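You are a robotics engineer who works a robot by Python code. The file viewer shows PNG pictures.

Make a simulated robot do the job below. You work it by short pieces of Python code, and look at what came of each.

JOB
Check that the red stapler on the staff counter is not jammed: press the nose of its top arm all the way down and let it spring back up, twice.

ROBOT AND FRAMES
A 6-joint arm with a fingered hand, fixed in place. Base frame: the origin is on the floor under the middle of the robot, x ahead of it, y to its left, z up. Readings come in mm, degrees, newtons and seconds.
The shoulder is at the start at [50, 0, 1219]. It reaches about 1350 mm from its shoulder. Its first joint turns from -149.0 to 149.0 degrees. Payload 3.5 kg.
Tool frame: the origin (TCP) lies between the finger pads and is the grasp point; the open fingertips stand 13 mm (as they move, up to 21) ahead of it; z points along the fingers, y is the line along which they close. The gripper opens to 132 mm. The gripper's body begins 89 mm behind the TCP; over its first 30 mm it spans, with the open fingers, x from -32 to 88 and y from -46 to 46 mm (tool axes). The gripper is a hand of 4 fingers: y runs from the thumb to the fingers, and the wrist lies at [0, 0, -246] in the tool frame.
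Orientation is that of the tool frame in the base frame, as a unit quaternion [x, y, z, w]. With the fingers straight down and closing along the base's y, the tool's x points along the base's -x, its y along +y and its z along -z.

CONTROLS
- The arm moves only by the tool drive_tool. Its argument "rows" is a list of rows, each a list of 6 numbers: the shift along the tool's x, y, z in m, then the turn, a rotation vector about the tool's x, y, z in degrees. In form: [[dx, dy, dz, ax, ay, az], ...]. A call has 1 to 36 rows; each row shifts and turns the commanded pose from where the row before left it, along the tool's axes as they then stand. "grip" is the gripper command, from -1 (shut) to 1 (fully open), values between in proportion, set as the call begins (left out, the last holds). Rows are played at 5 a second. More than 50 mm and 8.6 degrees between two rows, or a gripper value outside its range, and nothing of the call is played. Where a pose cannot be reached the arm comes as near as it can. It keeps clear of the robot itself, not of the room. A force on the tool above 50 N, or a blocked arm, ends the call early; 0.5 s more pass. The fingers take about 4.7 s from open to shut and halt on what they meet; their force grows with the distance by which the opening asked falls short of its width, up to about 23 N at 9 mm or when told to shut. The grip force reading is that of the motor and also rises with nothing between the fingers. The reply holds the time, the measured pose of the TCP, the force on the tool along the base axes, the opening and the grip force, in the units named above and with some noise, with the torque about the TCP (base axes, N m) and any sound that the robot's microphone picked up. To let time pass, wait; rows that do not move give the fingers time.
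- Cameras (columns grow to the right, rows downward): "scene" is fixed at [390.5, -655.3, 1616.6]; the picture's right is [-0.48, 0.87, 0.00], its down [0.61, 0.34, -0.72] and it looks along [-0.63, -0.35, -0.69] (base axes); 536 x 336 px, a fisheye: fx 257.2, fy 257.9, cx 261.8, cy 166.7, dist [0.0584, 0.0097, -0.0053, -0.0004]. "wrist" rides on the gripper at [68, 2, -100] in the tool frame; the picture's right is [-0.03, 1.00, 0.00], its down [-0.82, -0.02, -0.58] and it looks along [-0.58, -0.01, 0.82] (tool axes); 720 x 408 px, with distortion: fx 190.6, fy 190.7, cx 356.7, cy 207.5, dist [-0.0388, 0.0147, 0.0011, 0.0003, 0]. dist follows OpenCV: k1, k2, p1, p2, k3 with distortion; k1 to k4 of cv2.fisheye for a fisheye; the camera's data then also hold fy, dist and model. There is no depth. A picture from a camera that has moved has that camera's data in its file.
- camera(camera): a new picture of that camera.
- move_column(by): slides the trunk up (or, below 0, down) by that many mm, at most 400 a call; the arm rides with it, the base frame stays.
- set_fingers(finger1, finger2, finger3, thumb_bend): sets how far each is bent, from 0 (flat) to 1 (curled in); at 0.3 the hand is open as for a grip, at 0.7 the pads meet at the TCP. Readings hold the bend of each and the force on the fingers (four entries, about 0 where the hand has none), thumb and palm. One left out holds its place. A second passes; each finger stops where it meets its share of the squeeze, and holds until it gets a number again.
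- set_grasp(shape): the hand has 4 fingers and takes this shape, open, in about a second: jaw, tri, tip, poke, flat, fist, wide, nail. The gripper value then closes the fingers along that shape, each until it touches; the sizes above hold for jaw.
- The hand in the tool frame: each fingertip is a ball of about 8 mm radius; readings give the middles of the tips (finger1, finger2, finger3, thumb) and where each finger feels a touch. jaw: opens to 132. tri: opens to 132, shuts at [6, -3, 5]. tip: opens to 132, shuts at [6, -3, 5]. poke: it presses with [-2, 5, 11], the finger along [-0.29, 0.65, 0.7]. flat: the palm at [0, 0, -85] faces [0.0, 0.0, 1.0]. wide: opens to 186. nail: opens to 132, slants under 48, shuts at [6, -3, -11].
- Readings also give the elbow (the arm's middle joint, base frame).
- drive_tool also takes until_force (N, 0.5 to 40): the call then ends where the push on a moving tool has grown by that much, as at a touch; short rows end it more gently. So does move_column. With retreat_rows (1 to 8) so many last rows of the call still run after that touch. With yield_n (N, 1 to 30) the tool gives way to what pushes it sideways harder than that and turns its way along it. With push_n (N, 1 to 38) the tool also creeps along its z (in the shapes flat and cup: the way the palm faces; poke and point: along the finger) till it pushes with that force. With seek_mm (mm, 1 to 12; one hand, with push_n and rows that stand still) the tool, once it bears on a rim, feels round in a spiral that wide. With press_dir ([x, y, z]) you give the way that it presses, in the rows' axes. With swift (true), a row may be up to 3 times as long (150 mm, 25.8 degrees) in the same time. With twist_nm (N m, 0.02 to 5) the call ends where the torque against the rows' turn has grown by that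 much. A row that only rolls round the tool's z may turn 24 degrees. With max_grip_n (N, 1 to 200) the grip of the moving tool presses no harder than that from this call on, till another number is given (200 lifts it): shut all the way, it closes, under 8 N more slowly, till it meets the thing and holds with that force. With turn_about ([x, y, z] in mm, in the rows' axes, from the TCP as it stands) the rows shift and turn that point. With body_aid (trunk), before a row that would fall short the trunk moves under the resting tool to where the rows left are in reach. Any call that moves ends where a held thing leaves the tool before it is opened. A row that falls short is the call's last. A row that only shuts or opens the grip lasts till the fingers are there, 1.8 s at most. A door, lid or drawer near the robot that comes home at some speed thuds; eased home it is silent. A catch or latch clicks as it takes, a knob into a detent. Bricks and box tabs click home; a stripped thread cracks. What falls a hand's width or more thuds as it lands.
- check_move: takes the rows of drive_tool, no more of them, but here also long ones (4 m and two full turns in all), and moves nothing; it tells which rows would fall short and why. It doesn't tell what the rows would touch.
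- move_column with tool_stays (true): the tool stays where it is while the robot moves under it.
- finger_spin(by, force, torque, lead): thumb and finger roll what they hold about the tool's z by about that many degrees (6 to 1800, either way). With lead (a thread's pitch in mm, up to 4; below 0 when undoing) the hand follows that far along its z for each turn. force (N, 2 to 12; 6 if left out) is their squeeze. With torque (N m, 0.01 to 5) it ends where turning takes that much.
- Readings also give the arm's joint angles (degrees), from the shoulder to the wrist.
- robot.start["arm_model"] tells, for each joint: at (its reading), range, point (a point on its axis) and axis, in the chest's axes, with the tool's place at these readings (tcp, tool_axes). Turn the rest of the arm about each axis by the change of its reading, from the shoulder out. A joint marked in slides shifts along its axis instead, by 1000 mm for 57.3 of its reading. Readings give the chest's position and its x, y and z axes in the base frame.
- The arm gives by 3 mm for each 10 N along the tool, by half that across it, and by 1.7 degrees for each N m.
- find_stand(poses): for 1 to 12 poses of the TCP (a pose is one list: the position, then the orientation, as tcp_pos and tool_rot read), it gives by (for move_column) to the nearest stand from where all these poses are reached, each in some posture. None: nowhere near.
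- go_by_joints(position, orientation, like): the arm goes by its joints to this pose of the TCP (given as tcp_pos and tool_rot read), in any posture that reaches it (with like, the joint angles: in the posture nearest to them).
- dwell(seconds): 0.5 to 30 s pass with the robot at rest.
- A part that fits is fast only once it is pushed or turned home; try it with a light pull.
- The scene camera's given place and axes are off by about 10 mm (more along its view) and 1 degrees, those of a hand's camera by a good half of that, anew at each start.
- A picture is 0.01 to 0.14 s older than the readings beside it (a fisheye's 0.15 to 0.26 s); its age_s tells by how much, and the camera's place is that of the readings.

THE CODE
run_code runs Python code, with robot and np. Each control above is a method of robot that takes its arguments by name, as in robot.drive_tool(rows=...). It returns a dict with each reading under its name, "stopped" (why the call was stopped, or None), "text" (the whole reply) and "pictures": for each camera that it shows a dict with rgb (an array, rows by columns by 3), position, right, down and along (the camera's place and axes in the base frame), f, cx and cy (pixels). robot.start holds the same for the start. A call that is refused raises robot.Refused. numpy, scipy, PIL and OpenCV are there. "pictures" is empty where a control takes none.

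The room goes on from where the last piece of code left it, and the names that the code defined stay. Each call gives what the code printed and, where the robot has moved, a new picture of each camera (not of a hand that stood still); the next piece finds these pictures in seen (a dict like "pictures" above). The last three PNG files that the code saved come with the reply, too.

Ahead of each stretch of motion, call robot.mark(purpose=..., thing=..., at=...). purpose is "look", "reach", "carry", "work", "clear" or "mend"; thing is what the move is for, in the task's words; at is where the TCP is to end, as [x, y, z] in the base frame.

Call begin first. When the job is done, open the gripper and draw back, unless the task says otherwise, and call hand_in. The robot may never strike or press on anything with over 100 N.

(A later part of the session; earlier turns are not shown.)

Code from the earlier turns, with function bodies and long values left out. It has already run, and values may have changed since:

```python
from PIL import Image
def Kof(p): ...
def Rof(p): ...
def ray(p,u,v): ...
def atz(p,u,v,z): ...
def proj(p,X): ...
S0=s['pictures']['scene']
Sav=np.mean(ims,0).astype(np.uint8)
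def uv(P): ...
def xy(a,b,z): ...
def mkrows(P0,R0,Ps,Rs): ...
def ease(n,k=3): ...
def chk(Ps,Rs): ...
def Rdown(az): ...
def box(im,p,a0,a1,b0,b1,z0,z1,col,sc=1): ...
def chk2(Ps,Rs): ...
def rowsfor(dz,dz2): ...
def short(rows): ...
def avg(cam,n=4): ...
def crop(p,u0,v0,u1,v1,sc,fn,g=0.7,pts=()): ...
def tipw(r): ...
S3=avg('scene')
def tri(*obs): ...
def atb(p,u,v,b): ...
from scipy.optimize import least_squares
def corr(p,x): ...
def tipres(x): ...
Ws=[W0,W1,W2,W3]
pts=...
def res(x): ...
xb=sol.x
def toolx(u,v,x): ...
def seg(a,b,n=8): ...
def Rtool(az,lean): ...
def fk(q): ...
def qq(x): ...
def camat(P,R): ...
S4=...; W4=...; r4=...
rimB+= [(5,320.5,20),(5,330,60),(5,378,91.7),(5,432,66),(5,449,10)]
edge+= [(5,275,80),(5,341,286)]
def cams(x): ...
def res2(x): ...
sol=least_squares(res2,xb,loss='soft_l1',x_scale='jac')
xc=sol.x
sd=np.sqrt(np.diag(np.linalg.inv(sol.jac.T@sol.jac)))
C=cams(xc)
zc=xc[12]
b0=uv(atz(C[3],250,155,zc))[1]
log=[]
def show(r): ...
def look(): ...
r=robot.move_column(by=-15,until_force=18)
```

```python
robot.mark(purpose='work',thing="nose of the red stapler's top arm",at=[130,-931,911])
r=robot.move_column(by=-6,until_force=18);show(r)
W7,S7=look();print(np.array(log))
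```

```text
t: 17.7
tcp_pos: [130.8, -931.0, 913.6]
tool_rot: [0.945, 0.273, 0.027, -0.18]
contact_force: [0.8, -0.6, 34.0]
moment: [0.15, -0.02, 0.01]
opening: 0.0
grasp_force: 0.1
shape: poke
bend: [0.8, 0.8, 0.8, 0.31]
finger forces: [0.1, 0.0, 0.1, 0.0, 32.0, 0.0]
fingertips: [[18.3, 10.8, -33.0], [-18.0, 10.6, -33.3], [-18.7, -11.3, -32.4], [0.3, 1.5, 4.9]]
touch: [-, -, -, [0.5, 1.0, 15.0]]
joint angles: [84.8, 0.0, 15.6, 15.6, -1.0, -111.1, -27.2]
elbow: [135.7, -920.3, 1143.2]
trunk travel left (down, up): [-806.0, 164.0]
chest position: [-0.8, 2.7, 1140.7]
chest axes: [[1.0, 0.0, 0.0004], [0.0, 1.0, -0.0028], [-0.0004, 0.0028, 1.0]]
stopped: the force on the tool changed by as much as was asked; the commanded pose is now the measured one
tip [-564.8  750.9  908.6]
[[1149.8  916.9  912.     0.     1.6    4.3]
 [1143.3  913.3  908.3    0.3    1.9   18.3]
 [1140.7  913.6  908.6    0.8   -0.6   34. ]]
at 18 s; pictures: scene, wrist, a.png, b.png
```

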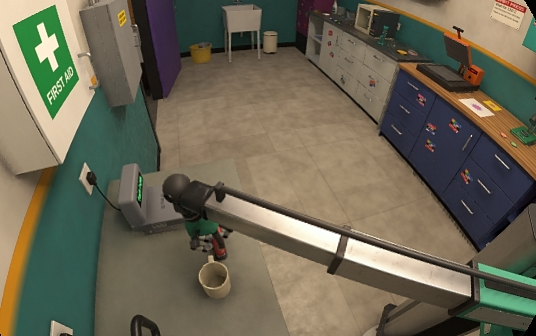

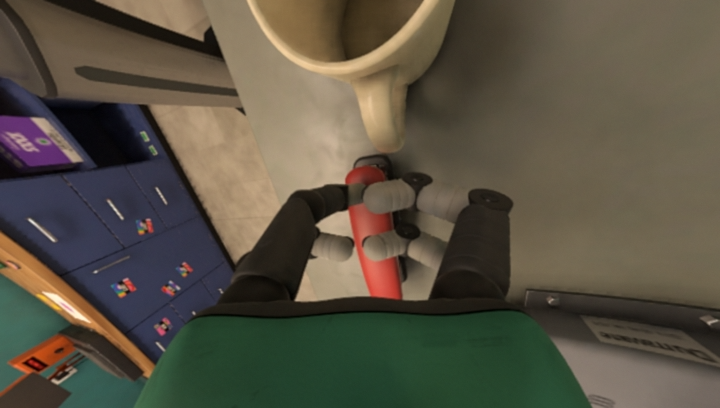

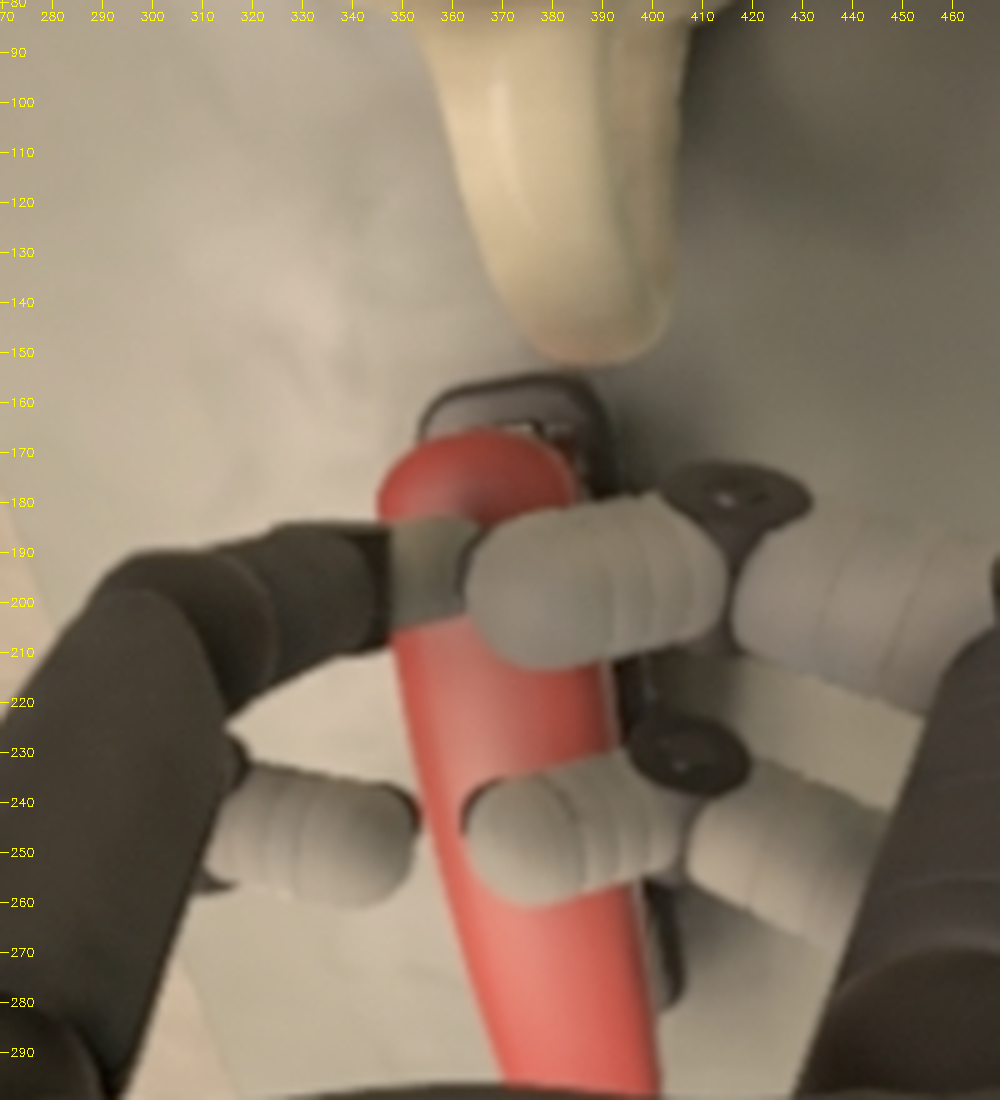

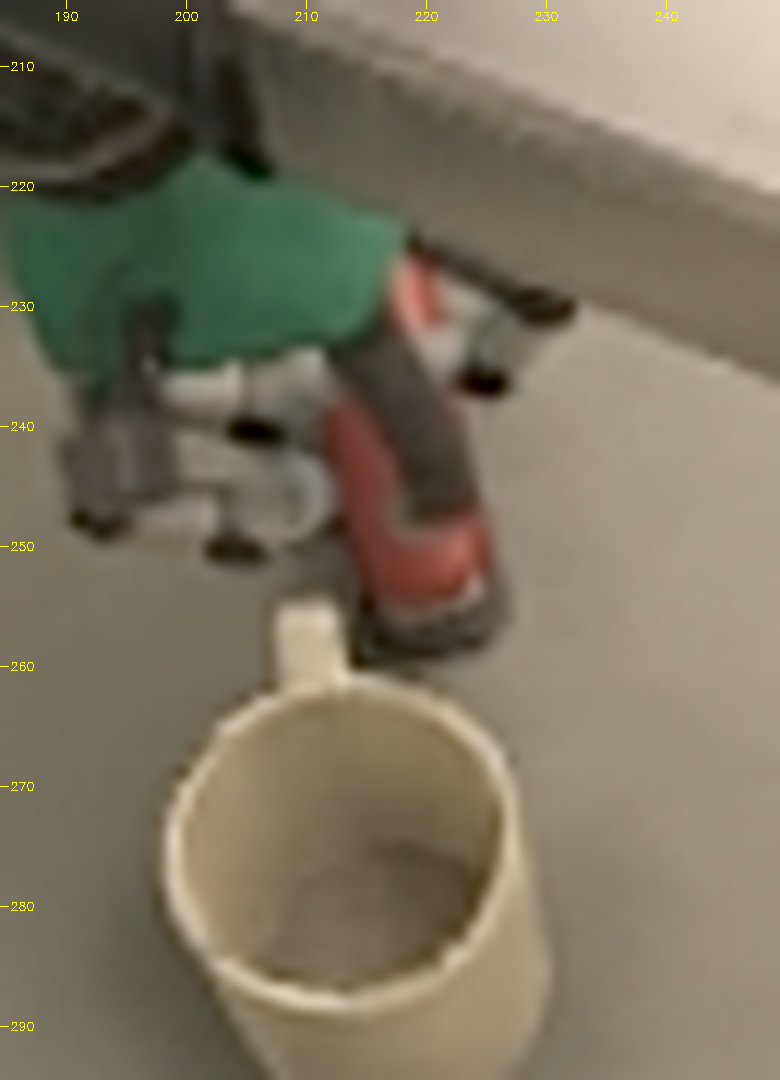

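```python
robot.mark(purpose='work',thing="nose of the red stapler's top arm",at=[130,-932,947])
r=robot.move_column(by=38);show(r)
W8,S8=look()
crop(corr(S4,xc[6:12]),185,205,250,295,12,'c.png')
Image.fromarray(np.hstack([np.array(Image.open(f)) for f in('c.png','b.png')])).save('b.png')
import os;os.remove('c.png')
```

```text
t: 18.8
tcp_pos: [131.3, -931.9, 948.8]
tool_rot: [0.945, 0.274, 0.025, -0.178]
contact_force: [-0.4, 0.2, -1.0]
moment: [-0.01, 0.02, 0.02]
opening: 0.0
grasp_force: 0.1
shape: poke
bend: [0.8, 0.8, 0.8, 0.31]
finger forces: [0.0, 0.0, 0.0, 0.0, 0.1, 0.1]
fingertips: [[18.3, 10.8, -33.0], [-18.0, 10.6, -33.3], [-18.7, -11.3, -32.4], [0.5, 0.1, 5.9]]
joint angles: [84.8, 0.0, 15.5, 15.5, -1.1, -110.5, -27.2]
elbow: [132.2, -917.9, 1181.7]
trunk travel left (down, up): [-844.0, 126.0]
chest position: [-0.8, -0.8, 1179.3]
chest axes: [[1.0, 0.0, 0.0], [0.0, 1.0, 0.0], [0.0, 0.0, 1.0]]
tip [-564.4  750.3  943.3]
at 19 s; pictures: scene, wrist, a.png, b.png
```

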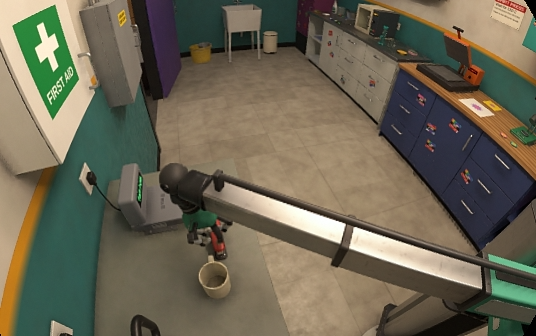

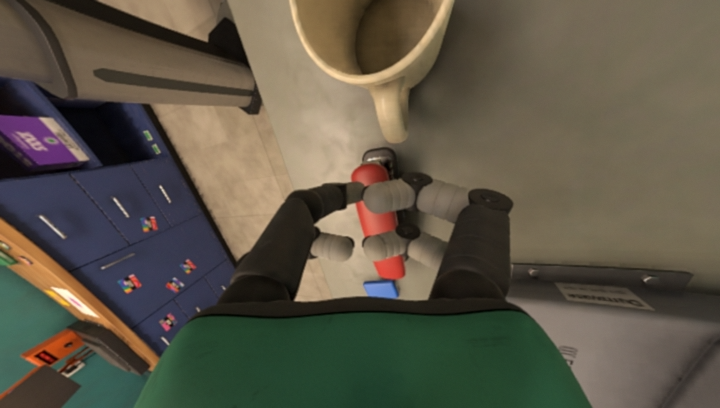

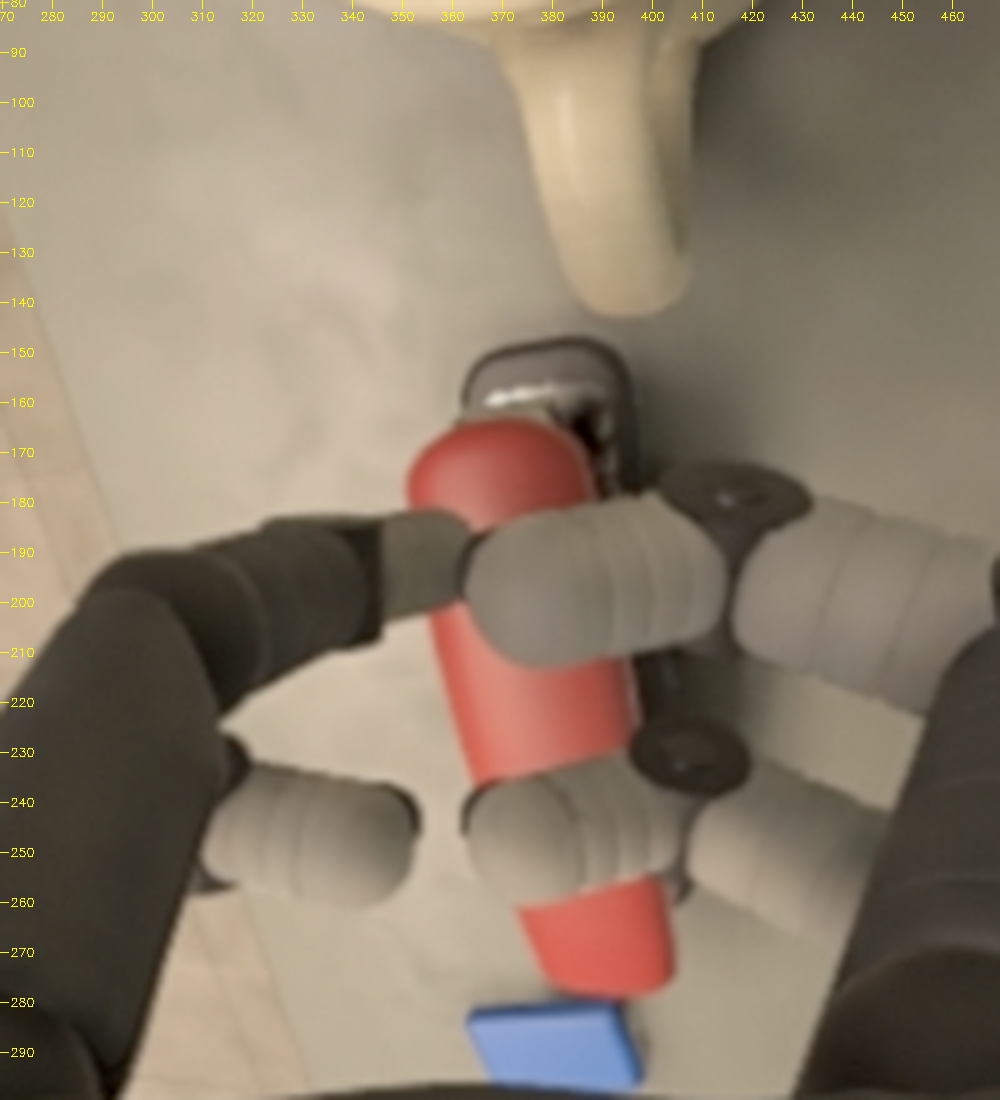

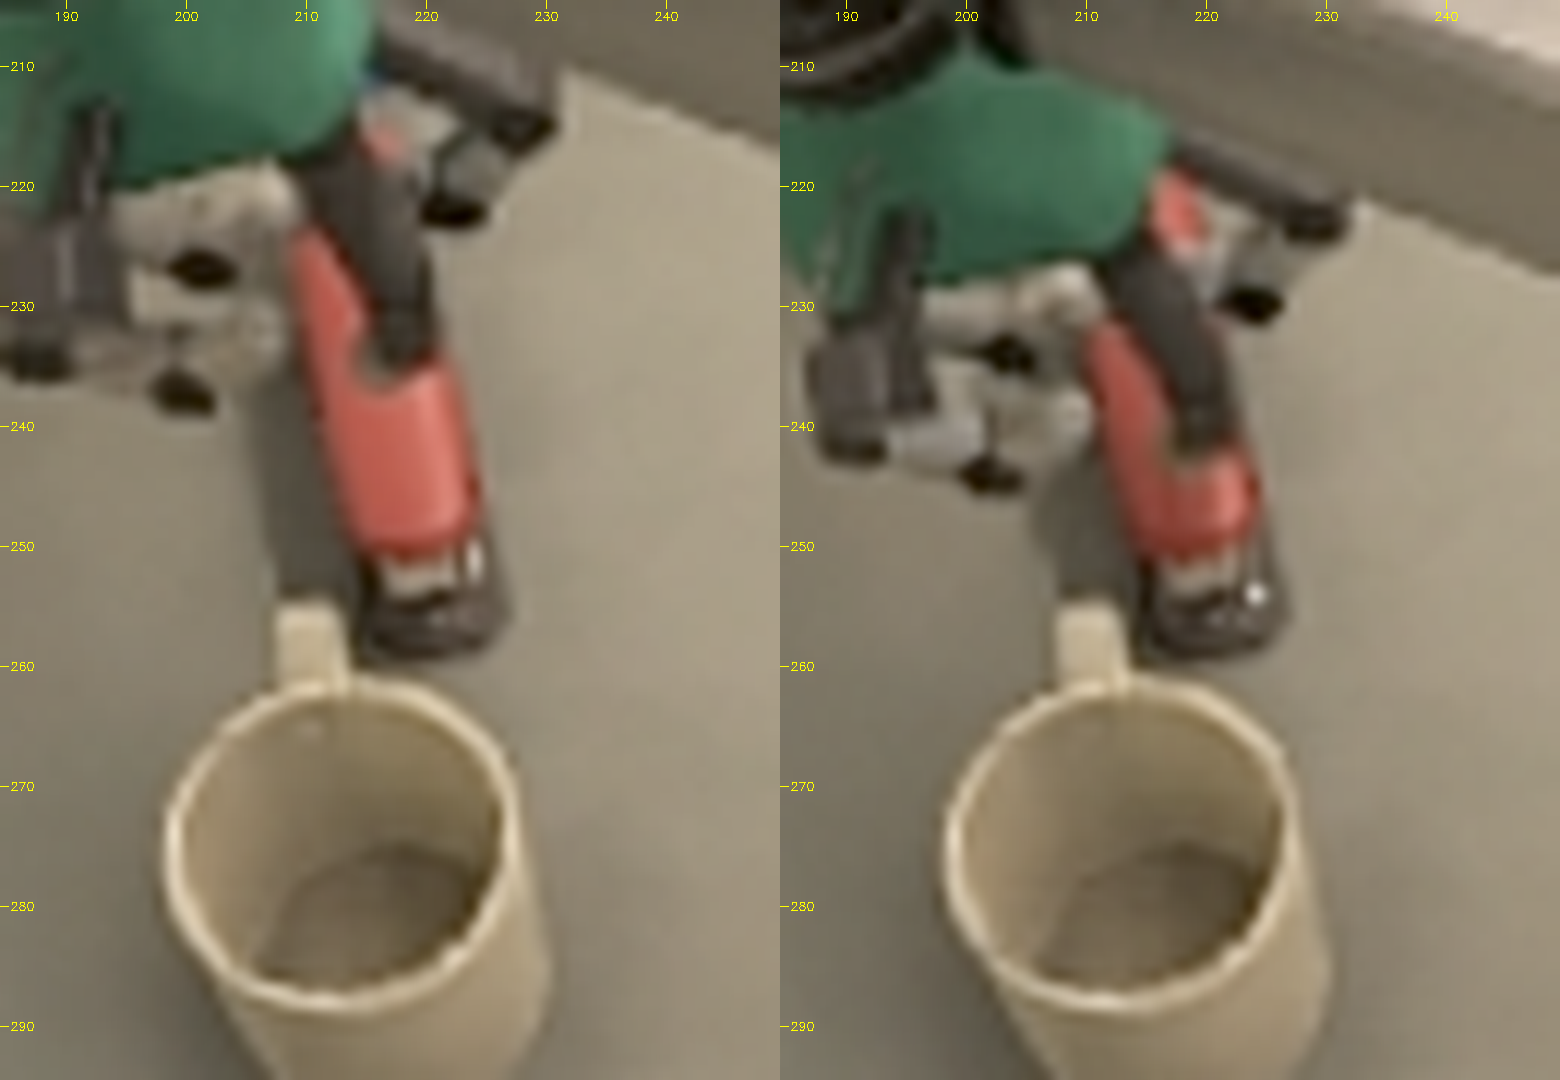

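```python
robot.mark(purpose='work',thing="nose of the red stapler's top arm",at=[131,-931,913])
r=robot.move_column(by=-42,until_force=26);show(r)
W9,S9=look()
```

```text
t: 21.9
tcp_pos: [130.4, -930.7, 914.0]
tool_rot: [0.944, 0.273, 0.028, -0.182]
contact_force: [0.8, 1.4, 19.1]
moment: [0.15, -0.03, 0.0]
opening: 0.0
grasp_force: 0.1
shape: poke
bend: [0.8, 0.8, 0.8, 0.31]
finger forces: [0.0, 0.1, 0.0, 0.0, 18.6, 0.0]
fingertips: [[18.3, 10.8, -33.0], [-18.0, 10.6, -33.3], [-18.7, -11.3, -32.4], [0.3, 0.2, 5.2]]
touch: [-, -, -, [1.4, 0.2, 15.4]]
joint angles: [84.8, 0.0, 15.6, 15.6, -0.9, -111.2, -27.2]
elbow: [135.2, -921.4, 1142.7]
trunk travel left (down, up): [-807.0, 163.0]
chest position: [-0.3, 1.3, 1141.7]
chest axes: [[1.0, 0.0, 0.0002], [0.0, 1.0, -0.0017], [-0.0002, 0.0017, 1.0]]
heard: thud
stopped: the force on the tool changed by as much as was asked; the commanded pose is now the measured one
tip [-564.5  749.1  909.1]
at 22 s; pictures: scene, wrist, a.png, b.png
```

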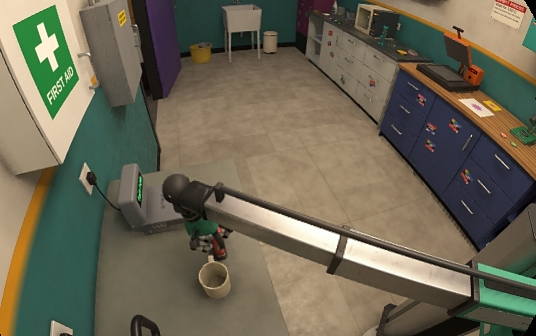

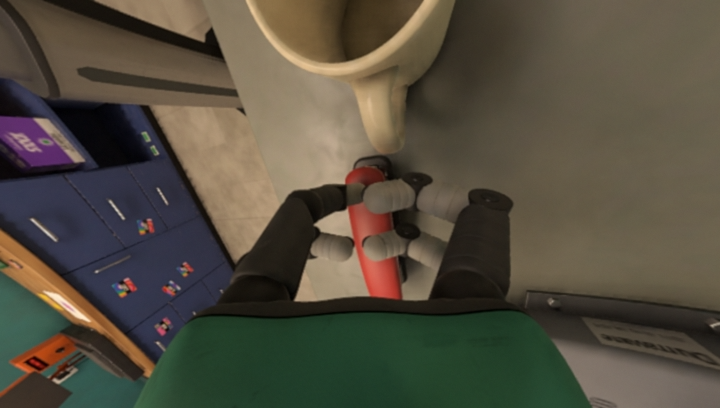

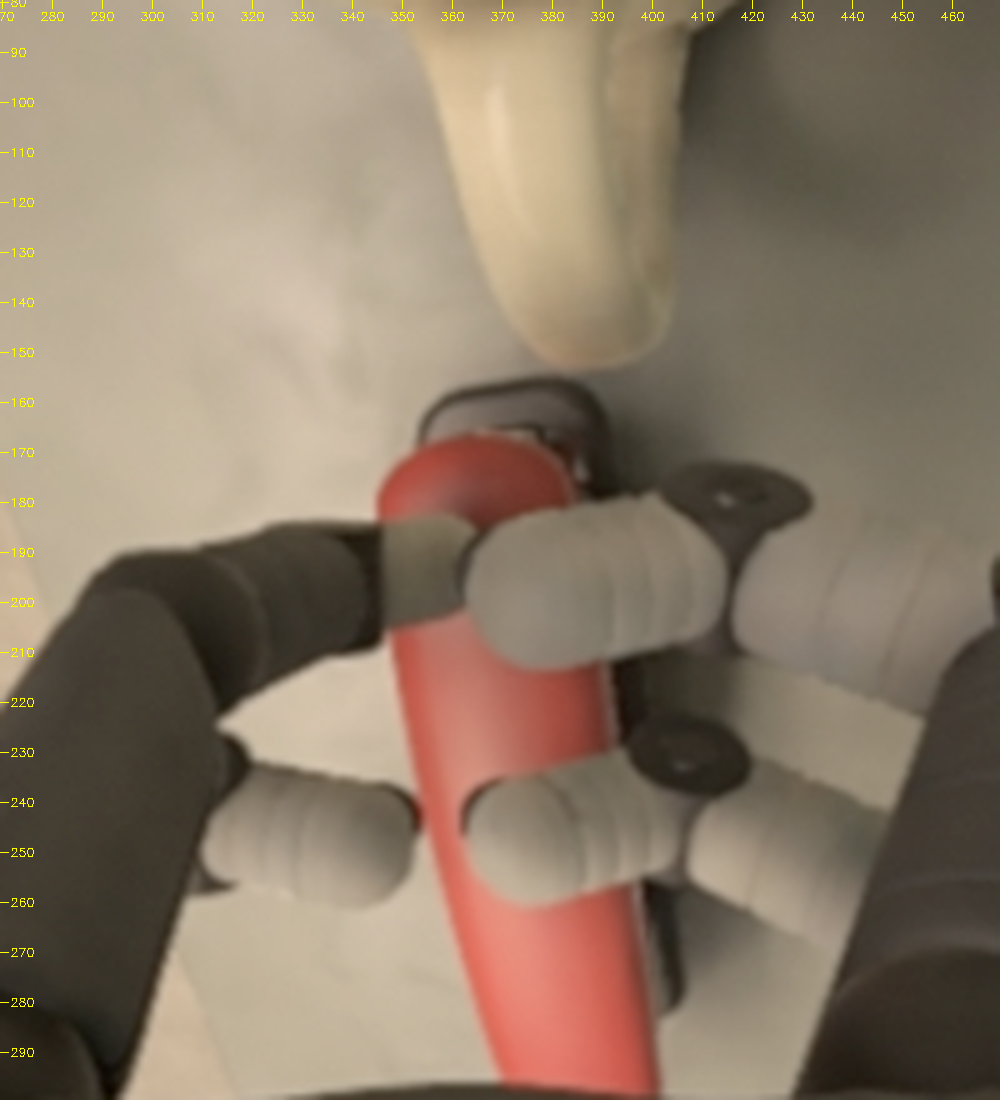

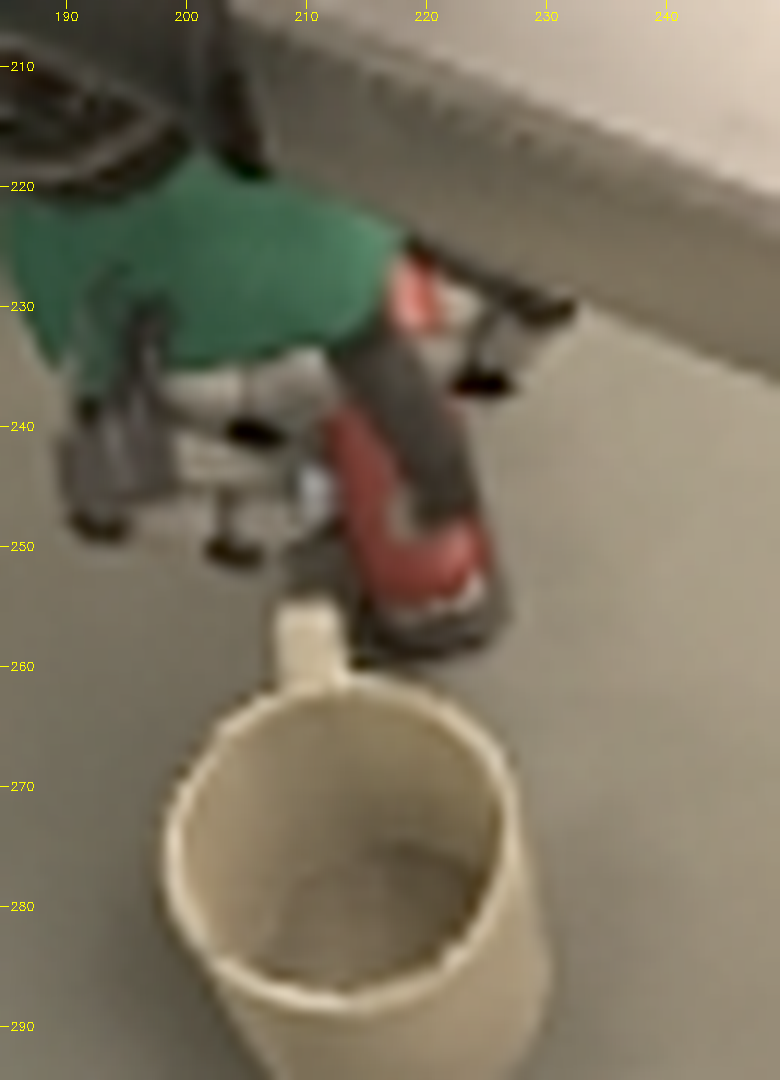

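```python
robot.mark(purpose='clear',thing="red stapler",at=[131,-931,1062])
r=robot.move_column(by=150);show(r)
if not r['stopped'] and r['tcp_pos'][2]>1040:
    r=robot.set_grasp(shape='jaw');print(r['text'])
SE=avg('scene')
S00=dict(S0);S00['rgb']=Sav
crop(S00,170,190,260,305,8,'a.png');A=np.array(Image.open('a.png'))
crop(SE,170,190,260,305,8,'a.png');Image.fromarray(np.hstack([A,np.array(Image.open('a.png'))])).save('a.png')
```

```text
t: 24.2
tcp_pos: [130.7, -932.4, 1061.7]
tool_rot: [0.945, 0.273, 0.027, -0.178]
contact_force: [0.3, 0.7, 0.3]
moment: [-0.04, 0.03, 0.03]
opening: 0.0
grasp_force: 0.0
shape: poke
bend: [0.8, 0.8, 0.8, 0.3]
finger forces: [0.0, 0.1, 0.0, 0.2, 0.0, 0.0]
fingertips: [[18.3, 10.8, -33.0], [-18.0, 10.6, -33.3], [-18.7, -11.3, -32.4], [-0.5, 0.8, 5.9]]
joint angles: [84.8, 0.0, 15.5, 15.5, -1.0, -110.8, -27.2]
elbow: [132.6, -919.2, 1291.7]
trunk travel left (down, up): [-957.0, 13.0]
chest position: [0.9, 0.7, 1291.3]
chest axes: [[1.0, 0.0, 0.0], [0.0, 1.0, -0.0001], [0.0, 0.0001, 1.0]]
tip [-566.2  750.7 1055.9]
t: 25.1
tcp_pos: [130.8, -932.5, 1061.7]
tool_rot: [0.945, 0.273, 0.027, -0.179]
contact_force: [-0.1, 0.0, -0.3]
moment: [-0.03, -0.01, 0.01]
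opening: 128.8
grasp_force: 0.0
shape: jaw
bend: [0.31, 0.31, 0.31, 0.31]
finger forces: [0.1, 0.0, 0.1, 0.1, 0.1, 0.0]
fingertips: [[18.0, 72.7, 6.9], [-18.2, 73.3, 6.6], [-17.5, -72.8, 5.9], [17.7, -71.4, 5.9]]
joint angles: [84.8, 0.0, 15.5, 15.5, -1.0, -110.8, -27.2]
elbow: [132.6, -919.2, 1291.7]
trunk travel left (down, up): [-957.0, 13.0]
chest position: [0.9, 0.6, 1291.3]
chest axes: [[1.0, 0.0, 0.0], [0.0, 1.0, 0.0], [0.0, 0.0, 1.0]]
at 25 s; pictures: scene, wrist, a.png
```

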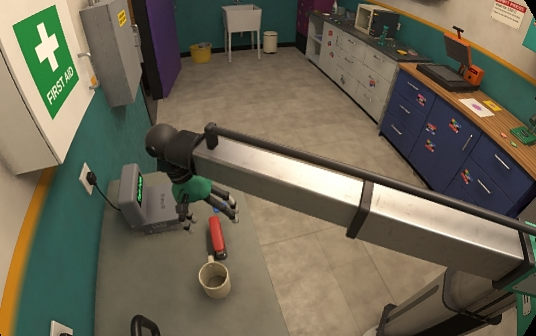

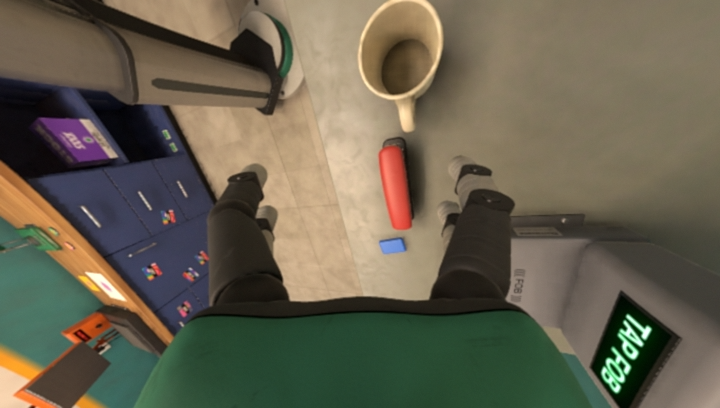

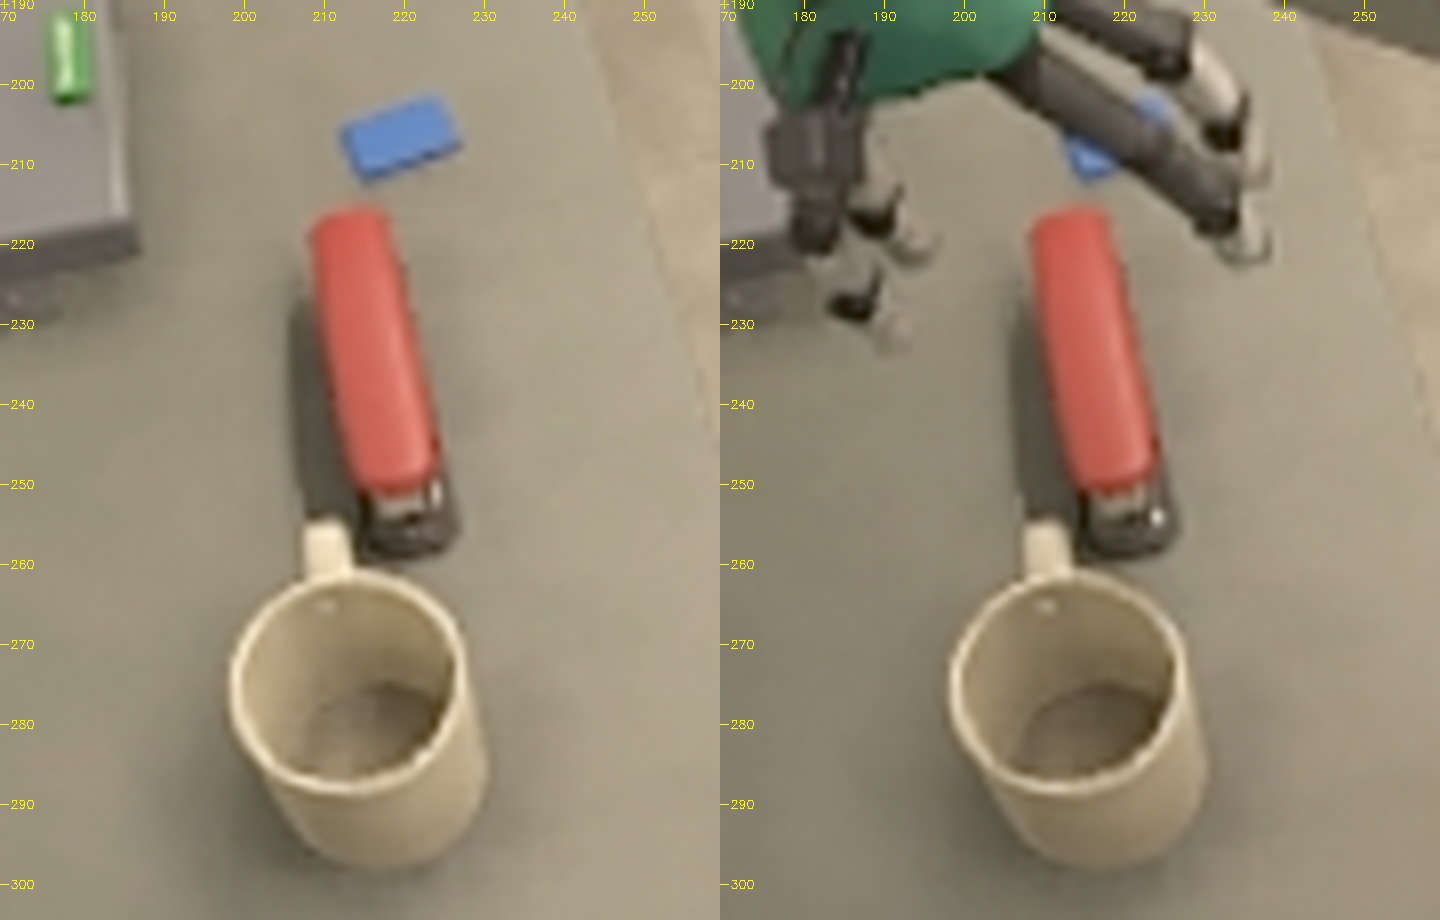

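Request:
hand_in()

```text
Handed in.
```

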